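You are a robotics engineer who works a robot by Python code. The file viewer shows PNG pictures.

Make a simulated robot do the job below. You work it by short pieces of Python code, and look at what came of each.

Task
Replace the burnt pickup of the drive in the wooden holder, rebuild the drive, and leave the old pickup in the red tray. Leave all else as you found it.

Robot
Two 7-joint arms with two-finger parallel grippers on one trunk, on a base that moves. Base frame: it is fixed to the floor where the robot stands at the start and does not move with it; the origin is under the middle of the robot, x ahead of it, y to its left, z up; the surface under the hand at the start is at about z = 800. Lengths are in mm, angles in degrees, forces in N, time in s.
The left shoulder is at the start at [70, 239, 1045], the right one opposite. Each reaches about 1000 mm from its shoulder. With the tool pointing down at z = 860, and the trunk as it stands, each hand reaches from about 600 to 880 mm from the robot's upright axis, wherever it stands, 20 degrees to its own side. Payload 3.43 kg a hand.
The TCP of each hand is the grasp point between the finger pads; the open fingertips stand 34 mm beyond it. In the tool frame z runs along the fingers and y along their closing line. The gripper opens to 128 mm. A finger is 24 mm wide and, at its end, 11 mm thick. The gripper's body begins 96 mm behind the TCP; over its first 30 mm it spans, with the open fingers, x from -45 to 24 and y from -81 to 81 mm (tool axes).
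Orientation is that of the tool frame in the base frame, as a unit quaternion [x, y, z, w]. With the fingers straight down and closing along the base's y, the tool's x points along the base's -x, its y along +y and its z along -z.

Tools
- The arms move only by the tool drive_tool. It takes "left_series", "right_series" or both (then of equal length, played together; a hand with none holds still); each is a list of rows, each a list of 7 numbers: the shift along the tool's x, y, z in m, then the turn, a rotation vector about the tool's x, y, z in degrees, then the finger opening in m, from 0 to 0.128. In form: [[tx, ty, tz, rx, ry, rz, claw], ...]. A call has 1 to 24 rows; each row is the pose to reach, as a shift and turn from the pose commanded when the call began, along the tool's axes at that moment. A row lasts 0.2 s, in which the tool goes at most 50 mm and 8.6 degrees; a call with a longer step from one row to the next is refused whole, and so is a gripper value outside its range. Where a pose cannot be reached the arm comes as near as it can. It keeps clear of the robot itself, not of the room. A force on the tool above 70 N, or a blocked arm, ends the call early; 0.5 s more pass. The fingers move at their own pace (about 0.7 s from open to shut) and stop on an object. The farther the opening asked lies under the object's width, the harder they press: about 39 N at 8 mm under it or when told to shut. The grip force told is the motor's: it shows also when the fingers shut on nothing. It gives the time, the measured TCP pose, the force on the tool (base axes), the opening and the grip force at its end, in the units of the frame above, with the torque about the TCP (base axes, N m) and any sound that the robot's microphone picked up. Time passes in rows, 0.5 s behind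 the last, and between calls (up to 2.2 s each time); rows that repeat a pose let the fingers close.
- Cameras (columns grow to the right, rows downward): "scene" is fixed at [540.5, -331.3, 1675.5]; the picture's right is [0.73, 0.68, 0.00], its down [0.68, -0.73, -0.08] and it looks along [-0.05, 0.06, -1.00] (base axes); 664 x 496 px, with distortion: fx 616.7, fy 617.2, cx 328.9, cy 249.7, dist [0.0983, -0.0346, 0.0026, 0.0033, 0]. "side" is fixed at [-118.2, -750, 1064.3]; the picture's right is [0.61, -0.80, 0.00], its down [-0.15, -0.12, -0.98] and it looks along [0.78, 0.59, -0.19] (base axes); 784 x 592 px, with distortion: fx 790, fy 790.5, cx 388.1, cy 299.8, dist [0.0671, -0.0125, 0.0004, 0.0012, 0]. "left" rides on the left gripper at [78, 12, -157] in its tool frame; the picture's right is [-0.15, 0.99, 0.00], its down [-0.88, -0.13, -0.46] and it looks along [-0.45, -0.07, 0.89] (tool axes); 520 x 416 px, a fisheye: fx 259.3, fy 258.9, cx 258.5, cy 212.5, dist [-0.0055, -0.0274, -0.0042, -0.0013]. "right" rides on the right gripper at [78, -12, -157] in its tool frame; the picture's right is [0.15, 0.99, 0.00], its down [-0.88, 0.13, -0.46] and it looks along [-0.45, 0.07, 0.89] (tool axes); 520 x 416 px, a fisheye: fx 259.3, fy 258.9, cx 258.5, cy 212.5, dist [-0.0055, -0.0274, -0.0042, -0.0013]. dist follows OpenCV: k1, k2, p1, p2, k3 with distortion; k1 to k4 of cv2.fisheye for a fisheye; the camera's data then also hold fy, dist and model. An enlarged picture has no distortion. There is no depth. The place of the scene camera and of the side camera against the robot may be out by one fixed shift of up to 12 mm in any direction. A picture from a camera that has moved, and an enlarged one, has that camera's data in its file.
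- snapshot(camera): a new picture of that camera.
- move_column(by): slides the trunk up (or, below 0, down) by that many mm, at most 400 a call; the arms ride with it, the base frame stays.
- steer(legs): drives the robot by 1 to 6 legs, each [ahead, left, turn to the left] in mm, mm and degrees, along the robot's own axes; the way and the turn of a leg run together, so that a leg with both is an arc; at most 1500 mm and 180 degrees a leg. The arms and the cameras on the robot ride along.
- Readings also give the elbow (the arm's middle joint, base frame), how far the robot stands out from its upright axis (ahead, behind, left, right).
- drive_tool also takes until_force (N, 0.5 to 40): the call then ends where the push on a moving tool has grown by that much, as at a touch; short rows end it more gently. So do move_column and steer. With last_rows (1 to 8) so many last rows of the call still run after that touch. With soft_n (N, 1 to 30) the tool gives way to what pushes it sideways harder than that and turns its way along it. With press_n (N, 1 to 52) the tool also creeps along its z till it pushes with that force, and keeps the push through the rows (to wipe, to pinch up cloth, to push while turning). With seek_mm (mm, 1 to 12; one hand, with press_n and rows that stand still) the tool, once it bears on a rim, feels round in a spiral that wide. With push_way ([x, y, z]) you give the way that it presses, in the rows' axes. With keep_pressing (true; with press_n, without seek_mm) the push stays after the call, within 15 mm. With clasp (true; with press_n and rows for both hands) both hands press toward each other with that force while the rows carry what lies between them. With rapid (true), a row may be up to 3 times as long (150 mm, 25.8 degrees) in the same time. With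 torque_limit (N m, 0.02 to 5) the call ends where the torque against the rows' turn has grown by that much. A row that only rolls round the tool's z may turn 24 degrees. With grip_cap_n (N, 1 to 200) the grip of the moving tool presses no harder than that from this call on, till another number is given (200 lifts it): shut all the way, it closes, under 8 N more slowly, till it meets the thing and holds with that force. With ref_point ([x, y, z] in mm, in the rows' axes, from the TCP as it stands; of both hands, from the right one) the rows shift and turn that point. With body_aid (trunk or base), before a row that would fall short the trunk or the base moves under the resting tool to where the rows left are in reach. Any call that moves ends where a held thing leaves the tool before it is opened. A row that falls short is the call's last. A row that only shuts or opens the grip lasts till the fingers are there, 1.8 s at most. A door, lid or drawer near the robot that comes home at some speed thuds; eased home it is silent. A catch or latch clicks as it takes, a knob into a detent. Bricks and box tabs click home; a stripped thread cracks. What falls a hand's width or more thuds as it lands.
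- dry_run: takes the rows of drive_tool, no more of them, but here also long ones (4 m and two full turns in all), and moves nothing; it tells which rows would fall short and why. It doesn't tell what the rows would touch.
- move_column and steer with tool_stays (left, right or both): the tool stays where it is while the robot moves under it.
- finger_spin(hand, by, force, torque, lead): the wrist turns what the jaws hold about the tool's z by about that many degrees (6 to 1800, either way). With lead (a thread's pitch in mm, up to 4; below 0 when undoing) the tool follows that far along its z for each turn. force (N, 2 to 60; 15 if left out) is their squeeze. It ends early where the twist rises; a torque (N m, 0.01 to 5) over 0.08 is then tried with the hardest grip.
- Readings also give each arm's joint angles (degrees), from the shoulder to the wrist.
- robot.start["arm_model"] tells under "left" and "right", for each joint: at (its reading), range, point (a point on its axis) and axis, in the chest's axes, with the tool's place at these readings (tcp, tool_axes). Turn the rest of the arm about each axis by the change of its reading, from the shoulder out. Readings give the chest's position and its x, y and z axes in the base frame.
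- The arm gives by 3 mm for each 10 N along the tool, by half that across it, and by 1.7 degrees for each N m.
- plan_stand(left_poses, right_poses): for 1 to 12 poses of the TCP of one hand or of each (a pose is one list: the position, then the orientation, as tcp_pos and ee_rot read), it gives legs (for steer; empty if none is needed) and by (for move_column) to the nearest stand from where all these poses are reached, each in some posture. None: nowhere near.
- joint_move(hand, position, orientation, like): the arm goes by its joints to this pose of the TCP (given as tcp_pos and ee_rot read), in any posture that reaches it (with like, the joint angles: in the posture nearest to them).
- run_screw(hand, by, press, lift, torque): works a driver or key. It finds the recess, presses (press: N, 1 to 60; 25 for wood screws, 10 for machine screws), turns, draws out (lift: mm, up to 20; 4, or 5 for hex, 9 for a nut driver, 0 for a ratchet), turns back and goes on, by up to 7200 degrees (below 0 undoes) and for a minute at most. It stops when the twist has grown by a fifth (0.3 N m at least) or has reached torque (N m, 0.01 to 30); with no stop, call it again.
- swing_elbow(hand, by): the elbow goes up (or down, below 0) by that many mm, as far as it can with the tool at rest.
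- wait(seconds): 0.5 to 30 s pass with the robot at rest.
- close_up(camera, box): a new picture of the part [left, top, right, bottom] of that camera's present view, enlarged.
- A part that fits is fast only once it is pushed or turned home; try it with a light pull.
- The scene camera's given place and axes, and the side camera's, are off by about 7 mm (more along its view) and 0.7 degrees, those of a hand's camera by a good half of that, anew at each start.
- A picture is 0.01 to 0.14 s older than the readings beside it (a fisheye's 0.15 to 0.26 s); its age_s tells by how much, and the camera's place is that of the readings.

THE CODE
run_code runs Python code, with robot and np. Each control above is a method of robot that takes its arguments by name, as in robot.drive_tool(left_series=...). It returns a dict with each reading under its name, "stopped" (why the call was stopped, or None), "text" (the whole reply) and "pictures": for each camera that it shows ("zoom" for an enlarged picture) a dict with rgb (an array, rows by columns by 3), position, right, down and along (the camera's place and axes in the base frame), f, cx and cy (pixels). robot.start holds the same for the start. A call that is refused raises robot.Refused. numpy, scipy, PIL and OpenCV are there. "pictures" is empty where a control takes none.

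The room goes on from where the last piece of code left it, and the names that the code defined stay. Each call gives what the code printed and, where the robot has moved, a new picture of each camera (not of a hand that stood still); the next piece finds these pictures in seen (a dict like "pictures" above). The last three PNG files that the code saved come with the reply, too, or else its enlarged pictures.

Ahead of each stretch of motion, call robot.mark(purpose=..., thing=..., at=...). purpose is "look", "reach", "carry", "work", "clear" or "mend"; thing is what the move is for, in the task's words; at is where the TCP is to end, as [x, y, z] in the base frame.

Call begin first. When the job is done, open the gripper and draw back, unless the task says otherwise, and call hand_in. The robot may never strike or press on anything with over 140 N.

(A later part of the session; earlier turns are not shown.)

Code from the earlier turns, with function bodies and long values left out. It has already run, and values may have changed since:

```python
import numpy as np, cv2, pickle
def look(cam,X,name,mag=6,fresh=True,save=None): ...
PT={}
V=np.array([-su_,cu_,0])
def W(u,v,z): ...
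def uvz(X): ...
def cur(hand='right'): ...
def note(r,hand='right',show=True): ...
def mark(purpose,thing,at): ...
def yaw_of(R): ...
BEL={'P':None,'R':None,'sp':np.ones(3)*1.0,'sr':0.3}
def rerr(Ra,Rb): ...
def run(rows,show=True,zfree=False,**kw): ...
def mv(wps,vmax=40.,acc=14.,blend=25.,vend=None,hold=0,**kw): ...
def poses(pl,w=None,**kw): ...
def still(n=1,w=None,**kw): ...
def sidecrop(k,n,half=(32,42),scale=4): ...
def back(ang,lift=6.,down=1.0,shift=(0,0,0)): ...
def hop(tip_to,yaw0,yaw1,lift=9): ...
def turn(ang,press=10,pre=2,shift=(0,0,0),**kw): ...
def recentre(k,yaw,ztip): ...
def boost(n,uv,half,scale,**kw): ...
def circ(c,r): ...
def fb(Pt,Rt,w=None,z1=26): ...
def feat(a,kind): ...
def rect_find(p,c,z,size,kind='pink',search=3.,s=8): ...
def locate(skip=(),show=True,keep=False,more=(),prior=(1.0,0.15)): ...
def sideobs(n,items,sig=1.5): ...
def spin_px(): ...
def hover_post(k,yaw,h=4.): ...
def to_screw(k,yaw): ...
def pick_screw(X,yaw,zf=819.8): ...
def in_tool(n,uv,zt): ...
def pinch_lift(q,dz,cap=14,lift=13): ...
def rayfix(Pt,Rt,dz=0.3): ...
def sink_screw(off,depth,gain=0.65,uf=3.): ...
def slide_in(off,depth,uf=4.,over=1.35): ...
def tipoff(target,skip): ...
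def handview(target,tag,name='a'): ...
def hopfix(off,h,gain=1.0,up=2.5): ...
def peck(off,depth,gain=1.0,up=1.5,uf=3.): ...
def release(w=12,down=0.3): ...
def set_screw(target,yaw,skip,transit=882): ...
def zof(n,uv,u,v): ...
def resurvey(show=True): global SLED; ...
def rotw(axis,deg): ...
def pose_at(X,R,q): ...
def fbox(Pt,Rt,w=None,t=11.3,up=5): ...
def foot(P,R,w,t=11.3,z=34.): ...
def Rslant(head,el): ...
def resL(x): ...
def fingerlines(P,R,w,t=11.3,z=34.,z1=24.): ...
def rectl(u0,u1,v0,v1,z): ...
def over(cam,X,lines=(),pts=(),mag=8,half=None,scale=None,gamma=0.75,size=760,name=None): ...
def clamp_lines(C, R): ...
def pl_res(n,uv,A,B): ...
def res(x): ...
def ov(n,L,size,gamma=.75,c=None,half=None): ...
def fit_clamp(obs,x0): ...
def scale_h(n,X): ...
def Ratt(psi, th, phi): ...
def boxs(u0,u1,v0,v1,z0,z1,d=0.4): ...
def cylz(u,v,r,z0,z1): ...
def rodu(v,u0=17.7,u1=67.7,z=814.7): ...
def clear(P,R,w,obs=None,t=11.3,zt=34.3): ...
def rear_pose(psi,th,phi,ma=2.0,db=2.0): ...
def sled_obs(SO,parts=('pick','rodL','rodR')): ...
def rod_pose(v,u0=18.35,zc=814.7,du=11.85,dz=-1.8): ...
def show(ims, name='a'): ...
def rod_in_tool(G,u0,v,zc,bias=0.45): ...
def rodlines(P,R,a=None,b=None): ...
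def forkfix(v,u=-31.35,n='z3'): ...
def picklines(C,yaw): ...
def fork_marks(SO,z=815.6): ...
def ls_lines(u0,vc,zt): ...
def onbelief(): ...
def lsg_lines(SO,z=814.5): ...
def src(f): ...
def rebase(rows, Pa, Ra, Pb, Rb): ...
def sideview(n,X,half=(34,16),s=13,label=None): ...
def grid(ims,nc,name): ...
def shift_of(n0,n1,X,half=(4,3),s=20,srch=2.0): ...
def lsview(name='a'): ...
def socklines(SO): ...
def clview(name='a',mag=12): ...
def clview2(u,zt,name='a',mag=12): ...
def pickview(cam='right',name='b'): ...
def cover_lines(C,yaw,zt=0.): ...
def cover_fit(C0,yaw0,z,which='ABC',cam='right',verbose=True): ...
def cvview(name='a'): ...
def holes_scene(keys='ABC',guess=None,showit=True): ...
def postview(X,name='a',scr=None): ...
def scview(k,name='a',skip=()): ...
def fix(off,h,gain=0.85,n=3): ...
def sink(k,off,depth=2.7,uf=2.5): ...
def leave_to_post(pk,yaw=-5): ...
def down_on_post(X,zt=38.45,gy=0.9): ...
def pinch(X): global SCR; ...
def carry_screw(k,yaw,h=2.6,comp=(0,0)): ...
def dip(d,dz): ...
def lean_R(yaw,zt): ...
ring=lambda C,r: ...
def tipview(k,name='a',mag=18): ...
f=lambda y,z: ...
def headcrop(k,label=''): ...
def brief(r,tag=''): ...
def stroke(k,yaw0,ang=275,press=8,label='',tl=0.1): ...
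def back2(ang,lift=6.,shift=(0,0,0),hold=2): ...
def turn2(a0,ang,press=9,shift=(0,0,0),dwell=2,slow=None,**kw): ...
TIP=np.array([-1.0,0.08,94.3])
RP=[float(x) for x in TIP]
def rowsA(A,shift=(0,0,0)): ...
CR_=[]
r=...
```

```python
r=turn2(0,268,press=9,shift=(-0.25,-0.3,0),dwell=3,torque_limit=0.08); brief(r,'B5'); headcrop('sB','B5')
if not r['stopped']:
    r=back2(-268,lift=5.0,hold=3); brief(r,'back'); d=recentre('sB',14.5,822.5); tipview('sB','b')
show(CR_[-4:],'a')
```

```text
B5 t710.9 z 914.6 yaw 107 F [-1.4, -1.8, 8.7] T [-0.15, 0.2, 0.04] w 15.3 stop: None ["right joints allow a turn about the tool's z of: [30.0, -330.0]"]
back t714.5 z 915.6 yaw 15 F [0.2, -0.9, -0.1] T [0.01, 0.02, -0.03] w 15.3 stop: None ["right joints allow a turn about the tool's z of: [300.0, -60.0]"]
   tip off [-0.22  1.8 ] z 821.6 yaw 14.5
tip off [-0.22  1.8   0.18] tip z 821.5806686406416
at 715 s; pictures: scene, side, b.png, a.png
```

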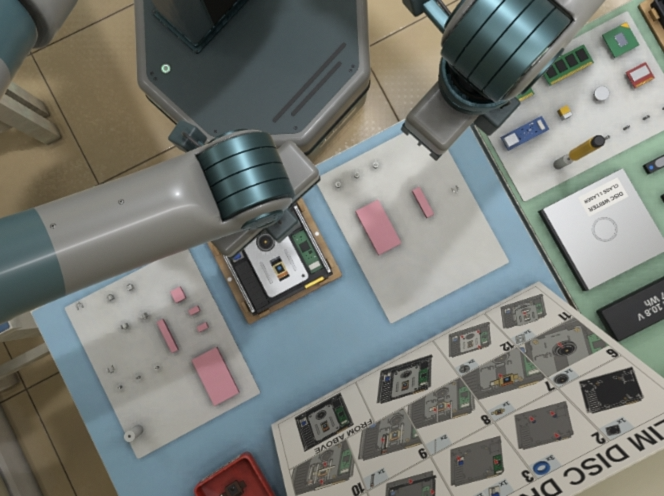

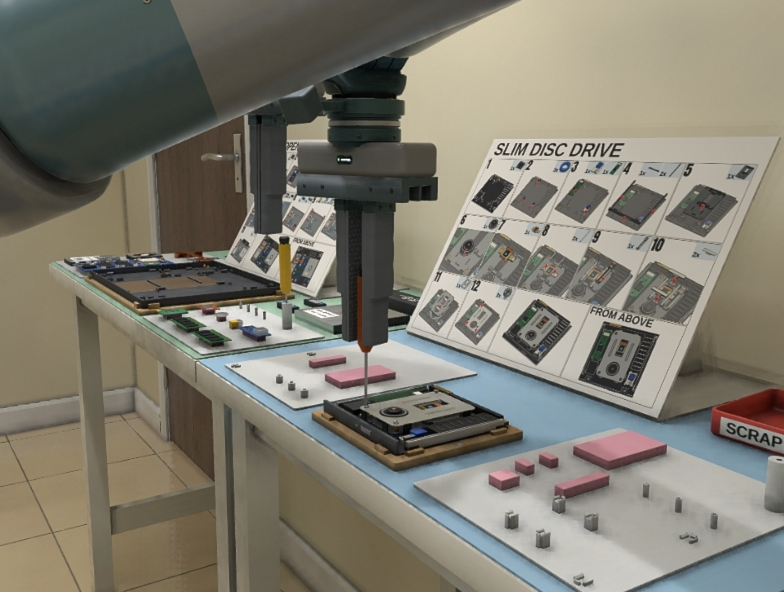

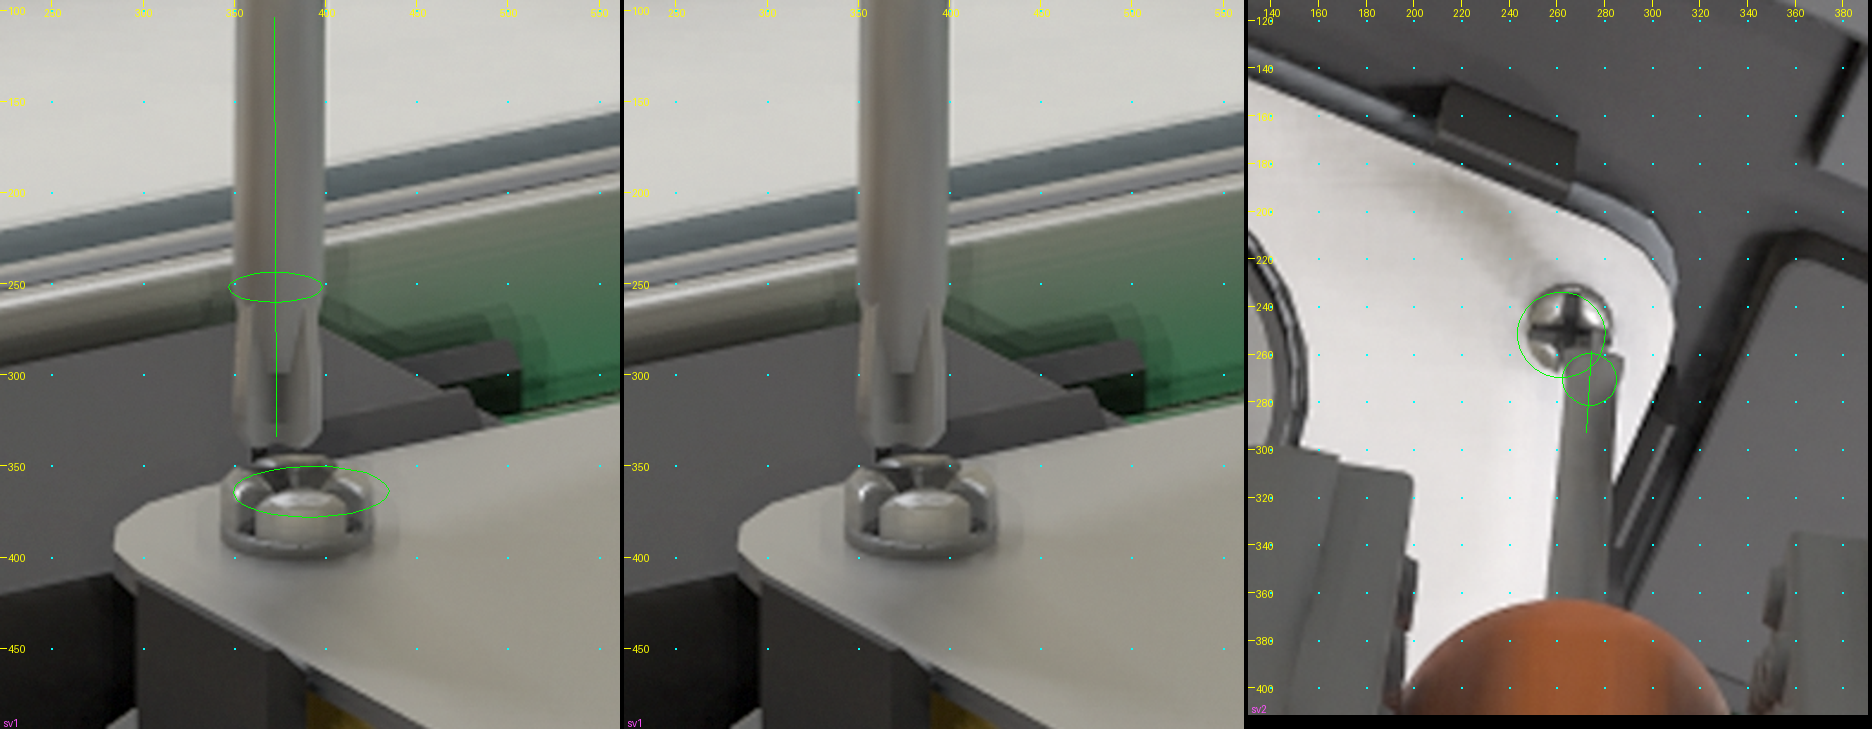

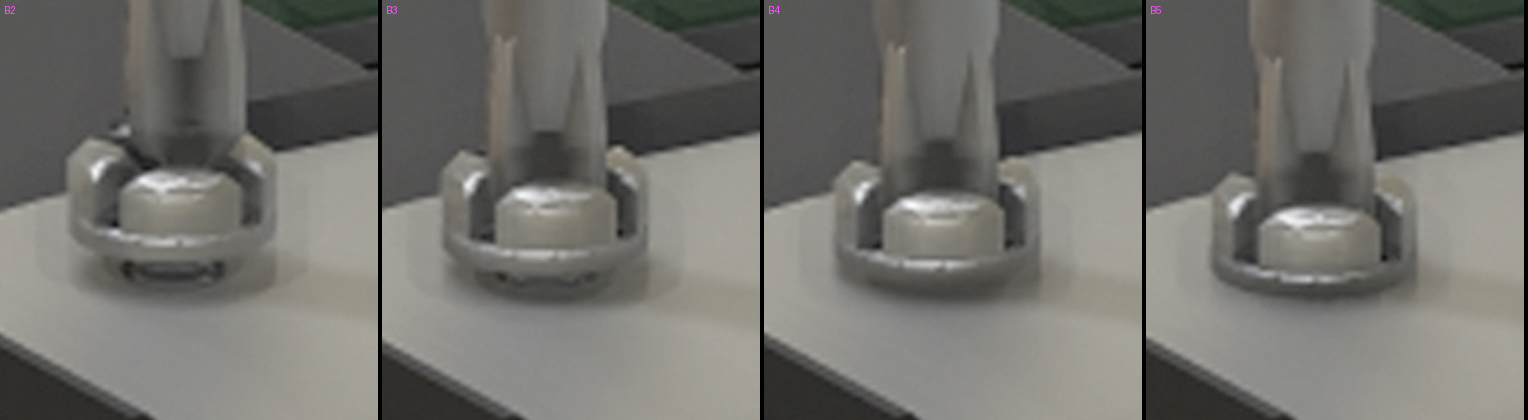

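```python
A=[0,0,0,0,6,28,51,74,90]+list(90+9*np.arange(1,16))
y0=yaw_of(cur()[1])
r=robot.drive_tool(right_series=rowsA(A,shift=-1.1*V),press_n=11,ref_point=RP,torque_limit=0.12); note(r,show=False); brief(r,'B6'); headcrop('sB','B6')
print('turned',(y0-yaw_of(cur()[1]))%360)
show(CR_[-4:],'a')
```

```text
B6 t720.0 z 915.1 yaw 150 F [-0.7, 0.4, 11.2] T [0.01, 0.03, 0.04] w 15.3 stop: None ["right joints allow a turn about the tool's z of: [70.0, -290.0]"]
turned 224.798317126596
at 720 s; pictures: scene, right, side, a.png
```

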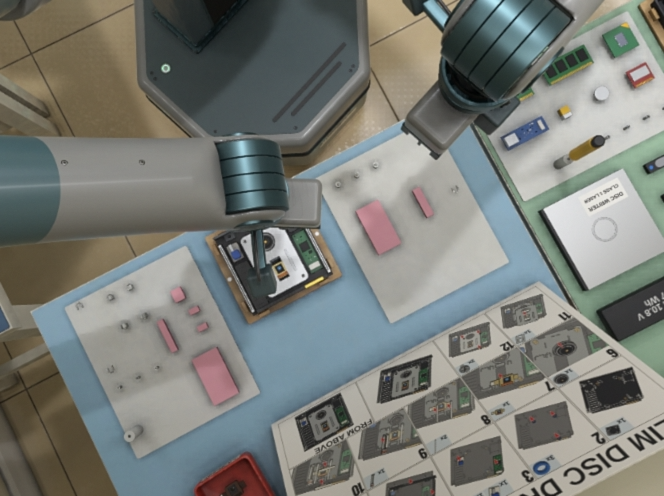

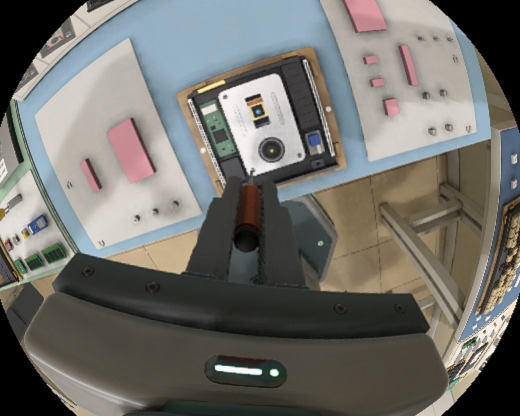

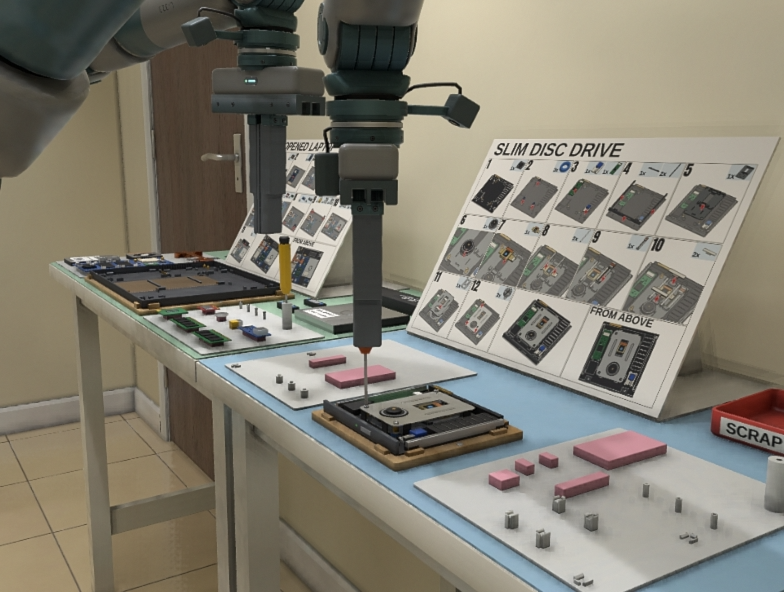

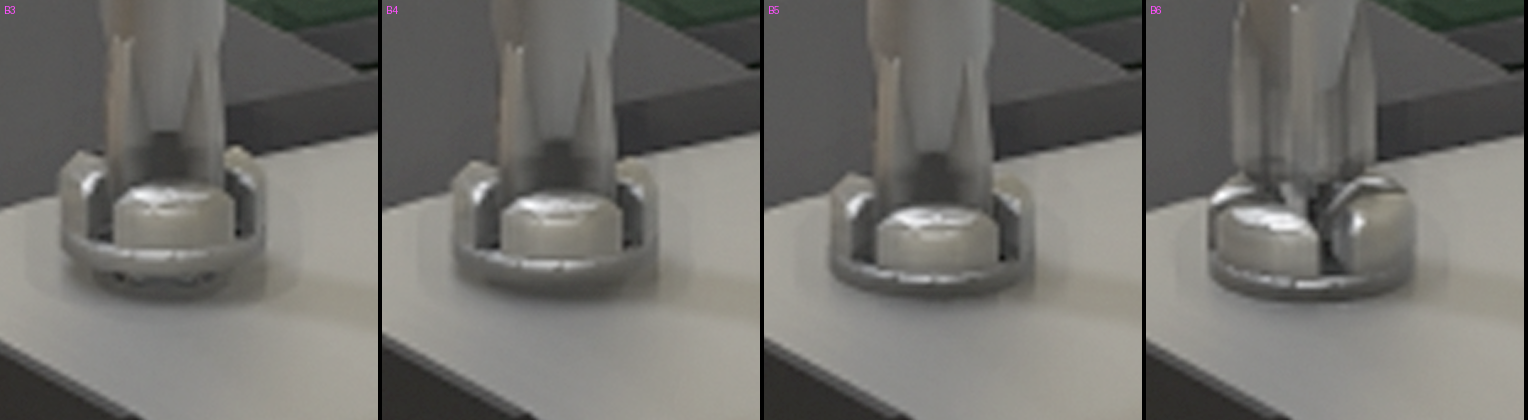

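```python
X=np.r_[PT['sB'][:2],820.0]
look('side',X,'hc',22)
ims=[sideview('d0a',X,(9,7),40,label='found'),sideview('hc',X,(9,7),40,label='now')]
show(ims,'a')
print(r['text'])
```

```text
clock: 720.0
left_tcp_pos: [515.1, -100.5, 992.7]
left_ee_rot: [-0.002, 1.0, 0.014, -0.003]
left_ft_force: [-0.3, 0.4, 0.0]
left_torque: [-0.02, 0.01, 0.01]
left_grip_width: 0.3
left_grip_force: 0.1
left_joint angles: [107.5, 2.6, -82.7, 89.6, -72.2, 99.3, -90.3]
left_elbow: [477.9, 229.0, 1173.3]
right_tcp_pos: [432.2, -308.7, 915.1]
right_ee_rot: [0.905, -0.426, 0.001, -0.002]
right_ft_force: [-0.7, 0.4, 11.2]
right_torque: [0.01, 0.03, 0.04]
right_grip_width: 15.3
right_grip_force: 39.0
right_joint angles: [-23.4, 138.5, 21.2, 131.8, -60.2, 54.9, 102.1]
right_elbow: [228.0, -512.0, 1335.6]
right joints allow a turn about the tool's z of: [70.0, -290.0]
trunk travel left (down, up): [-523.0, 417.0]
robot x, y, heading: [-3.1, 3.3, 0.0]
stands out: [579.0, 299.0, 306.0, 600.0]
chest position: [2.4, -1.1, 1042.6]
chest axes: [[1.0, 0.0, -0.0029], [0.0, 1.0, 0.0009], [0.0029, -0.0009, 1.0]]
at 720 s; pictures: a.png
```

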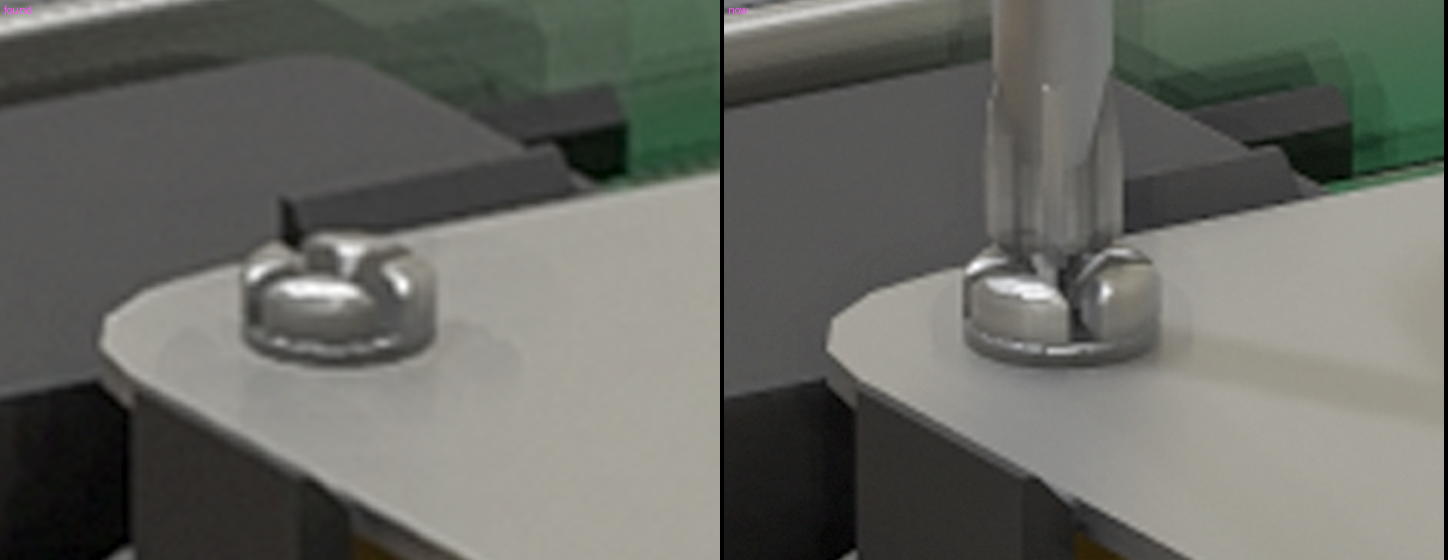

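```python
d=recentre('sB',150,820.5); tipview('sB','a')
```

```text
tip off [0.33 1.22] z 820.6 yaw 152.0
tip off [ 0.33  1.22 -0.8 ] tip z 820.6000922269969
at 720 s; pictures: a.png
```

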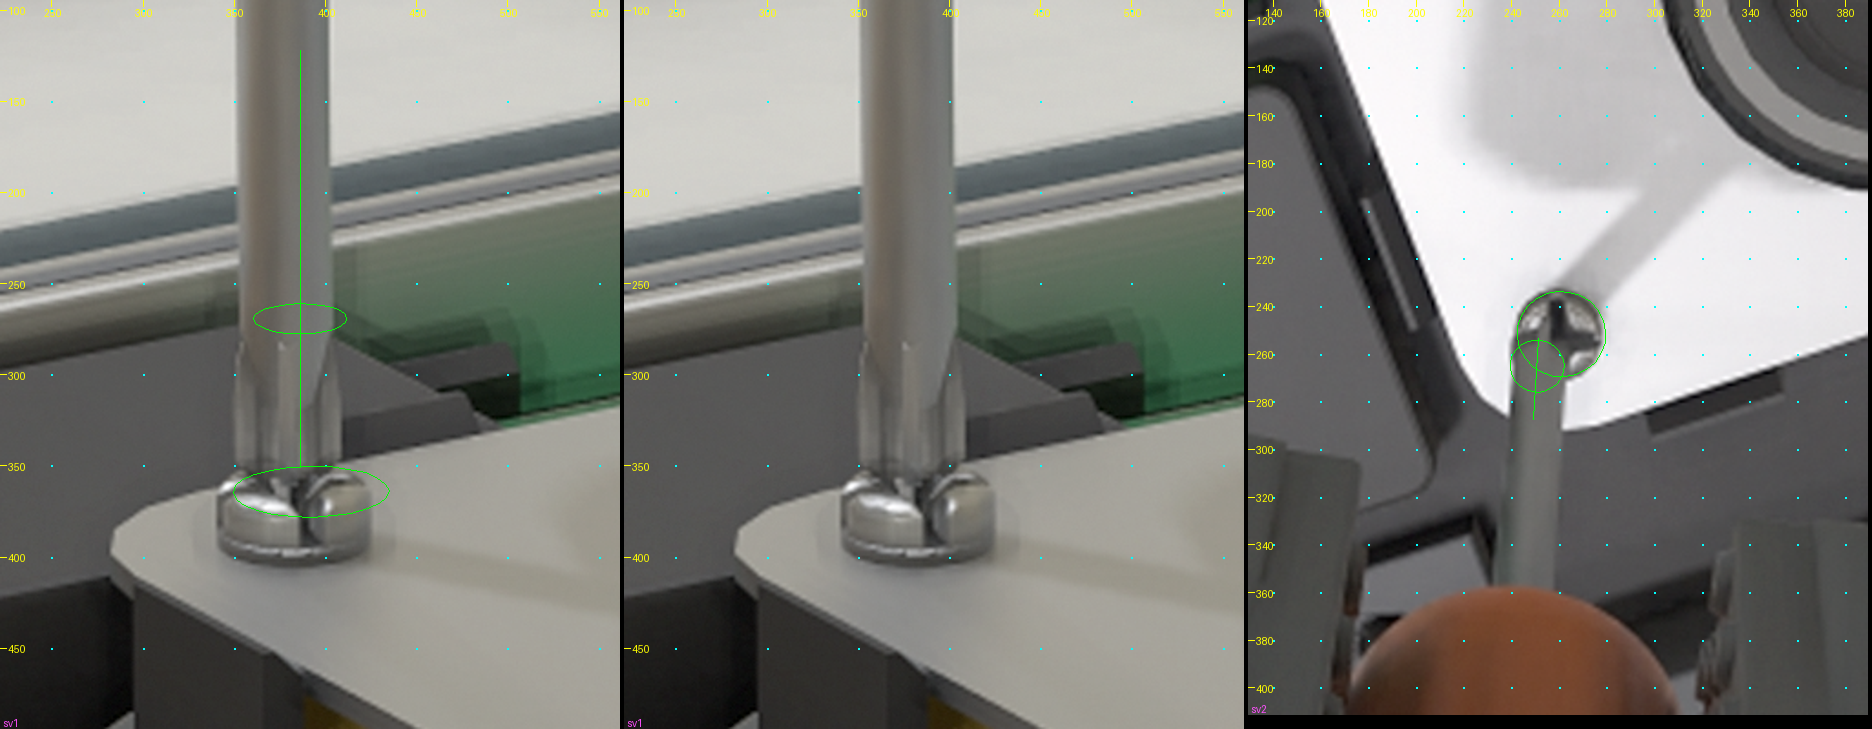

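```python
mark('mend','screw B of the cover',cur()[0])
s=cur()[1].T@np.array([-0.58,-0.78,0])/1000
rows=[[0,0,-0.0045,0,0,0,0]]+[[float(s[0]),float(s[1]),-0.0045,0,0,-9,0]]*3
r=robot.drive_tool(right_series=rows,ref_point=RP); note(r,show=False); brief(r)
d=recentre('sB',159,822); tipview('sB','a')
```

```text
t721.3 z 916.3 yaw 159 F [-0.2, -0.1, -0.5] T [0.03, -0.01, 0.04] w 15.3 stop: None ["right joints allow a turn about the tool's z of: [80.0, -280.0]"]
   tip off [ 0.27 -0.22] z 822.0 yaw 158.7
tip off [ 0.27 -0.22  0.56] tip z 821.9635791670356
at 721 s; pictures: scene, right, side, a.png
```

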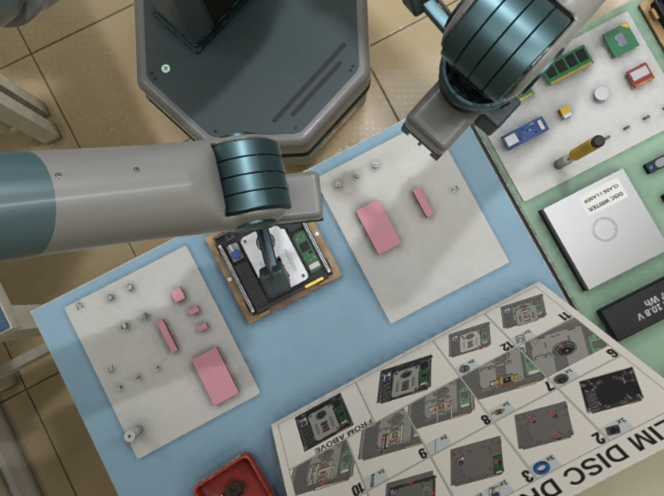

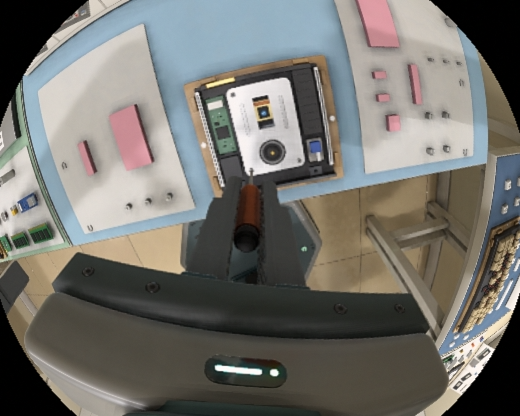

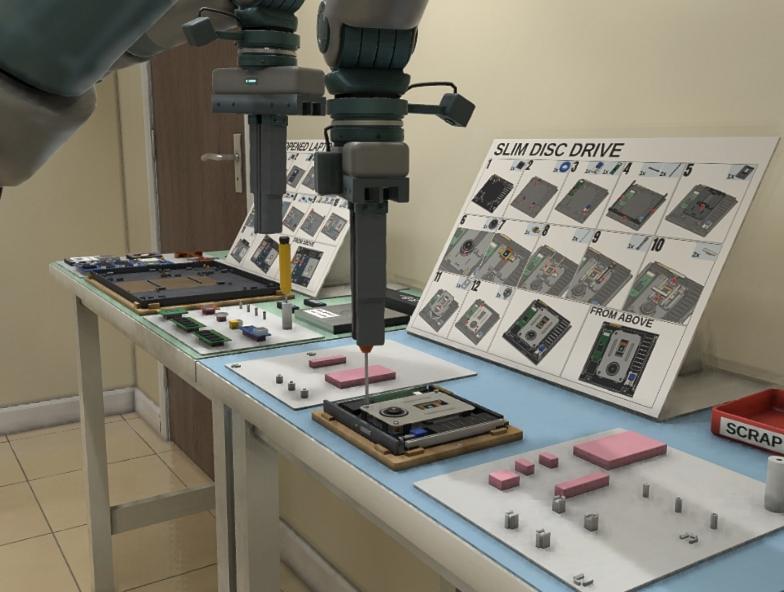

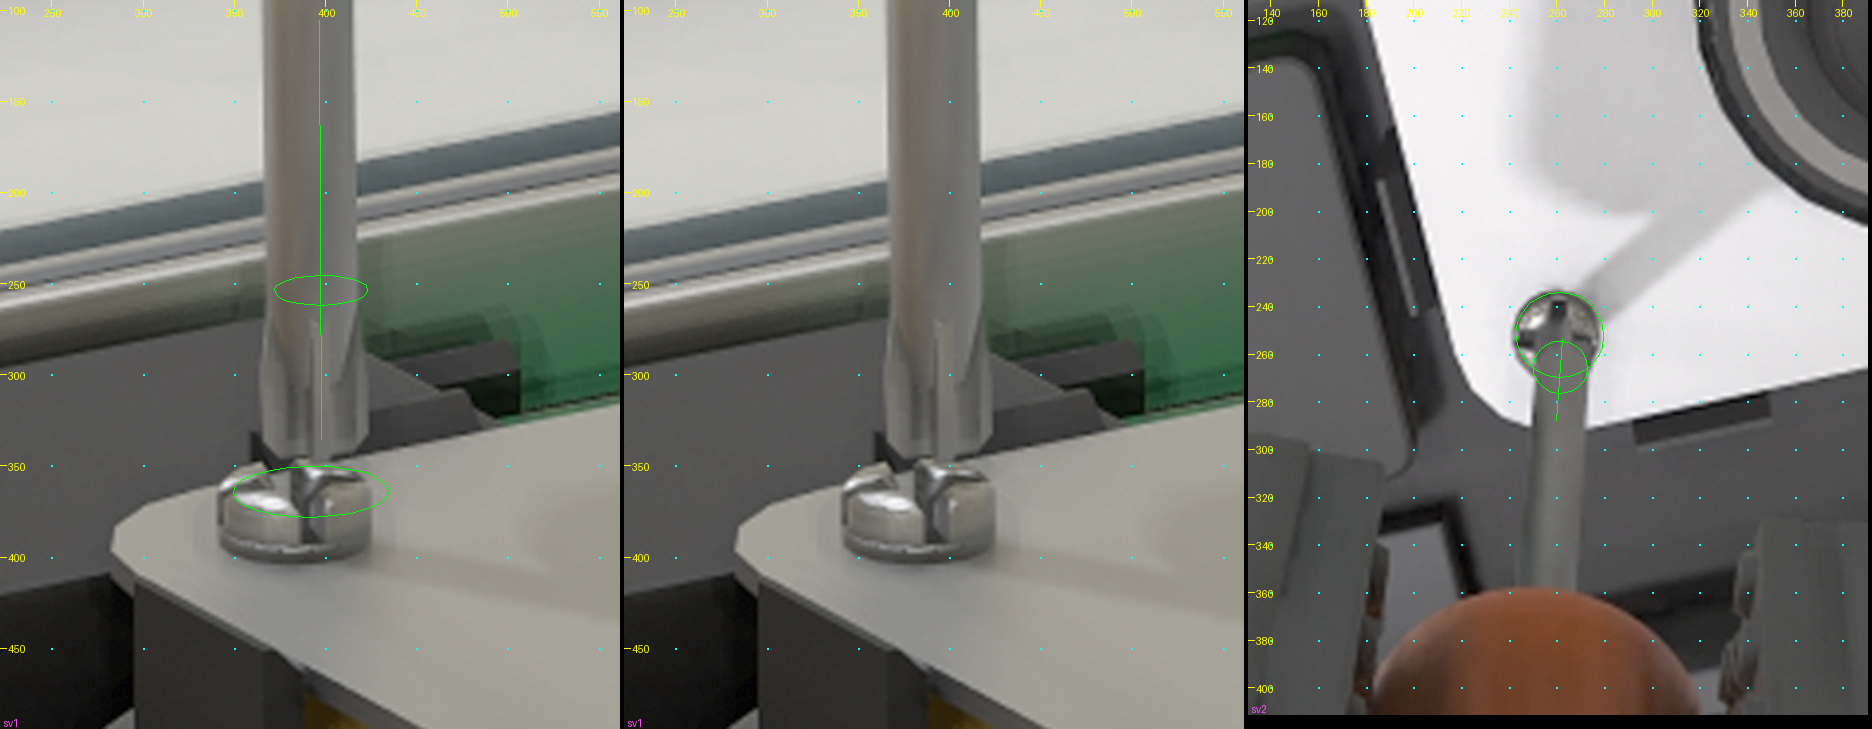

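```python
mark('work','screw B of the cover',cur()[0]+[0,0,-3])
A=[-3,-3,-3,-3]+list(-3+5*np.arange(1,17))
y0=yaw_of(cur()[1])
r=robot.drive_tool(right_series=rowsA(A,shift=-0.5*np.array([0.61,-0.8,0])),press_n=12,ref_point=RP,torque_limit=0.12); note(r,show=False); brief(r,'B7'); headcrop('sB','B7')
print('turned',(y0-yaw_of(cur()[1]))%360)
show(CR_[-4:],'a')
```

```text
B7 t725.9 z 913.1 yaw 82 F [-1.7, -1.3, 12.4] T [-0.06, 0.09, 0.18] w 15.3 stop: None ["right joints allow a turn about the tool's z of: [0.0, -350.0]"]
turned 76.6761844737911
at 726 s; pictures: scene, right, side, a.png
```

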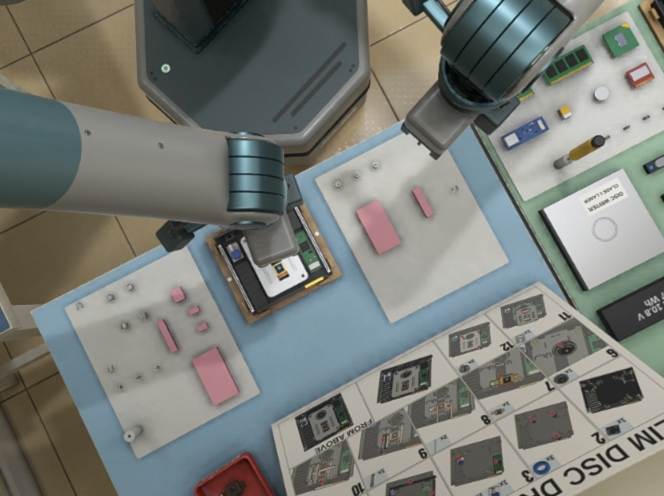

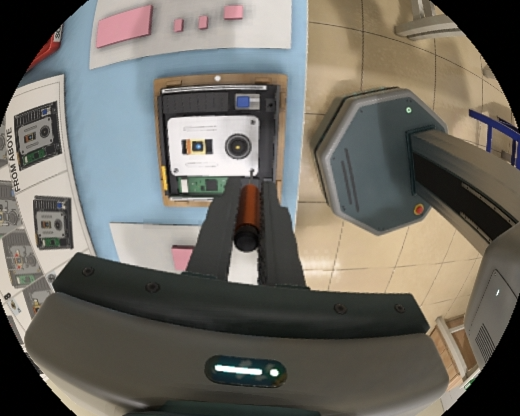

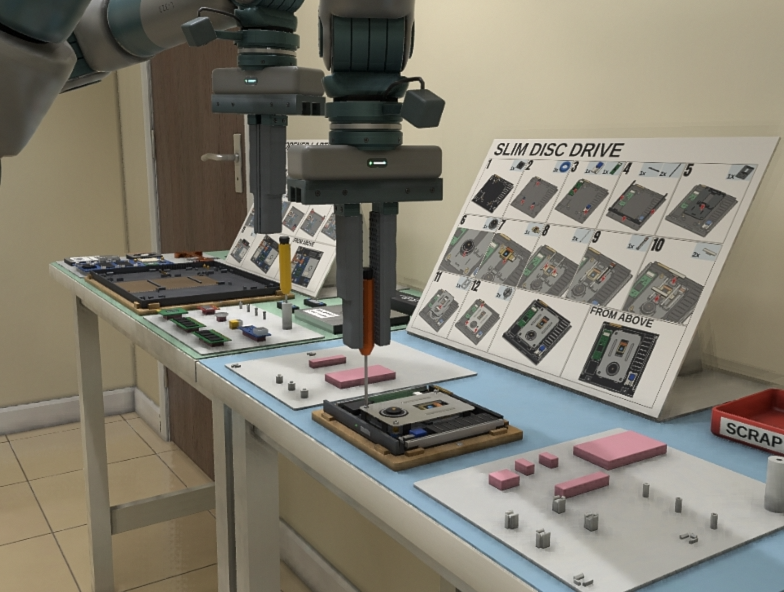

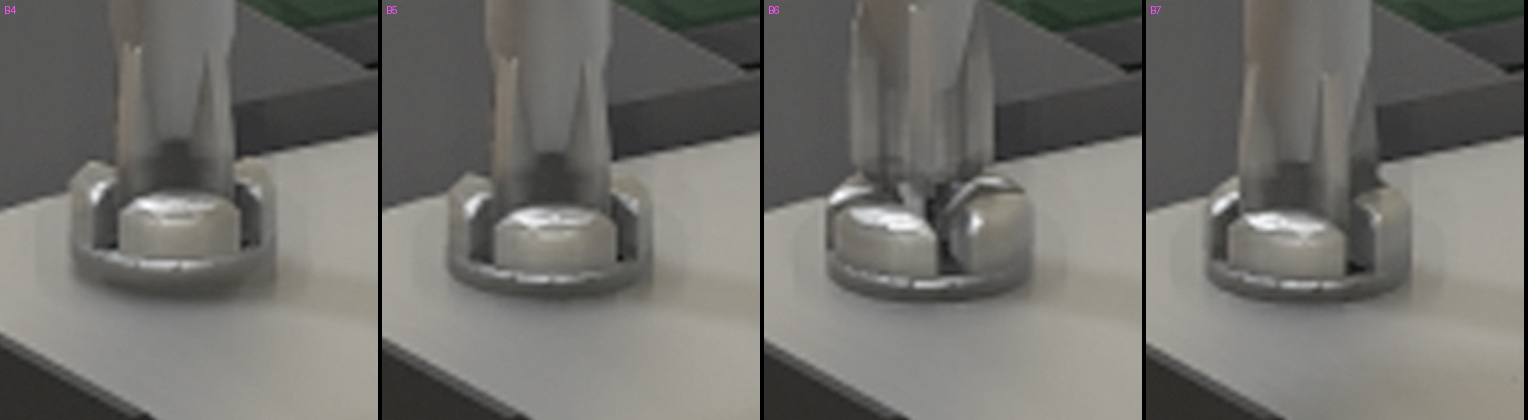

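```python
recentre('sB',82,818.8)
BEL['P']=BEL['P']-[0,0,3.6]
pl=hop(np.r_[PT['sC'][:2],825.0],-278,35,lift=12.5)
print(len(pl),[np.round(uvz(p+Rr@TIP),1).tolist() for p,Rr in pl[:7]])
mark('reach','screw C of the cover',pl[-1][0])
r=poses(pl,w=0); brief(r)
recentre('sC',35,825.0); tipview('sC')
```

```text
tip off [0.1  0.29] z 819.0 yaw 82.4
20 [[-13.2, 25.2, 827.9], [-5.4, 25.5, 828.0], [14.2, 25.4, 828.0], [37.5, 25.2, 828.0], [57.0, 25.1, 828.0], [65.2, 25.0, 828.0], [65.0, 24.8, 828.0]]
t729.2 P [ 503.1 -337.7  920.1] uvz [ 63.57  22.67 920.1 ] rot(u,v,z) [  0.32   1.09 -90.96] w 0.1 gf 26.7 F [0.2, 0.1, -0.4] T [-0.03, -0.01, 0.0] | stop: stopped in row 15 (right hand): the held thing left the tool; the commanded pose is now the measured one ["right joints allow a turn about the tool's z of: [210.0, -150.0]", 'heard: pop', 'stopped in row 15 (right hand): the held thing left the tool; the commanded pose is now the measured one']
 t729.2 z 920.1 yaw -91 F [0.2, 0.1, -0.4] T [-0.03, -0.01, 0.0] w 0.1 stop: stopped in row 15 (right hand): the held thing left the tool; the commanded pose is now the measured one ["right joints allow a turn about the tool's z of: [210.0, -150.0]", 'heard: pop']
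   tip off [-3.71 -3.27] z 825.7 yaw -90.6
tip off [-3.71 -3.27  4.28] tip z 825.6797401989038
at 729 s; pictures: scene, right, side, a.png
```

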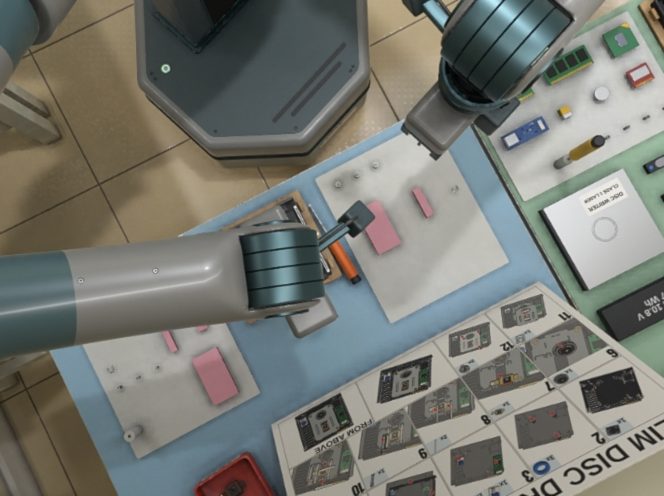

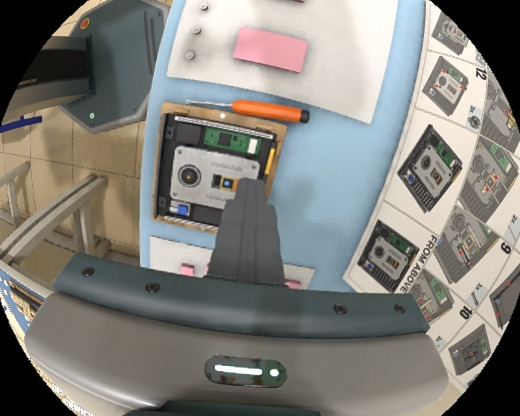

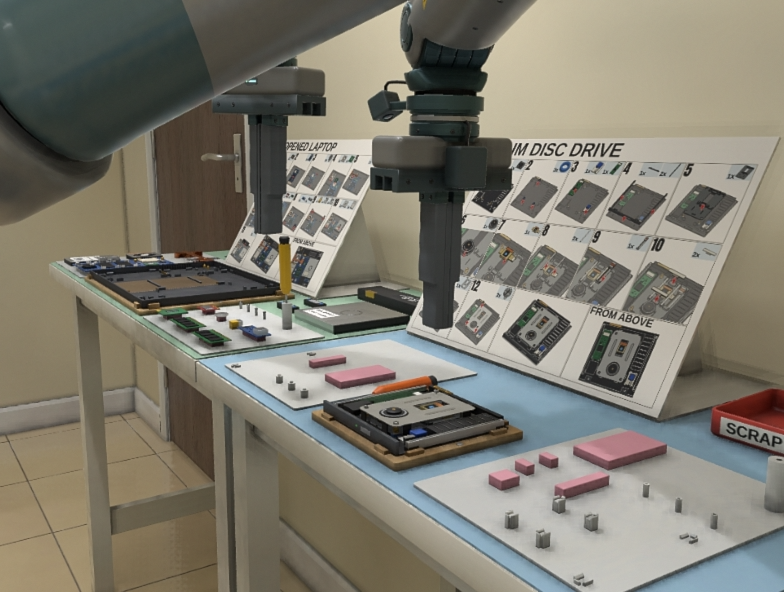

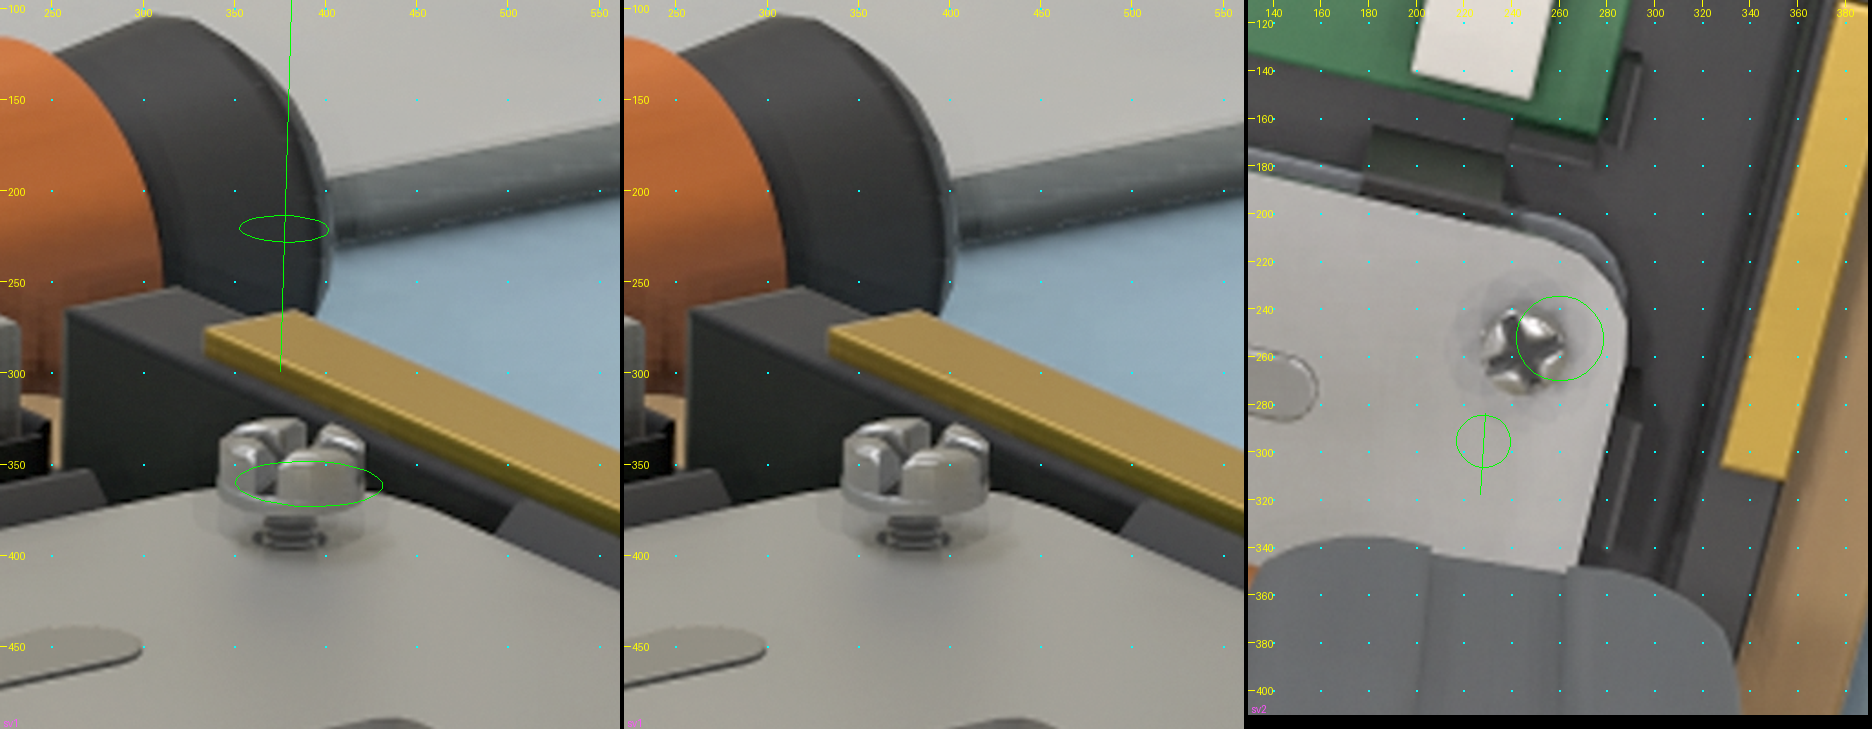

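```python
print(r['text'])
X=W(25,20,815)
look('side',X,'m1',5); look('right',W(25,20,815),'m2',3.0); look('scene',W(35,70,810),'m3',4)
show([ov('m1',[],900),ov('m2',[],900)],'a')
show([ov('m3',[],900)],'b')
```

```text
clock: 729.2
left_tcp_pos: [515.3, -101.2, 992.4]
left_ee_rot: [-0.002, 1.0, 0.014, -0.003]
left_ft_force: [-0.2, 0.3, 0.3]
left_torque: [0.01, 0.0, 0.0]
left_grip_width: 0.3
left_grip_force: 0.0
left_joint angles: [107.5, 2.7, -82.7, 89.8, -72.2, 99.3, -90.1]
left_elbow: [478.0, 227.2, 1174.7]
right_tcp_pos: [503.1, -337.7, 920.1]
right_ee_rot: [0.825, 0.566, 0.004, -0.008]
right_ft_force: [0.2, 0.1, -0.4]
right_torque: [-0.03, -0.01, 0.0]
right_grip_width: 0.1
right_grip_force: 26.7
right_joint angles: [-42.6, 125.0, 46.7, 118.0, -67.8, 76.5, -18.5]
right_elbow: [267.6, -581.3, 1222.0]
right joints allow a turn about the tool's z of: [210.0, -150.0]
trunk travel left (down, up): [-522.0, 418.0]
robot x, y, heading: [-3.1, 3.2, 0.0]
stands out: [580.0, 299.0, 305.0, 665.0]
chest position: [4.2, -3.1, 1042.6]
chest axes: [[1.0, 0.0, -0.0037], [0.0, 1.0, 0.0017], [0.0037, -0.0017, 1.0]]
heard: pop
stopped in row 15 (right hand): the held thing left the tool; the commanded pose is now the measured one
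at 729 s; pictures: a.png, b.png
```

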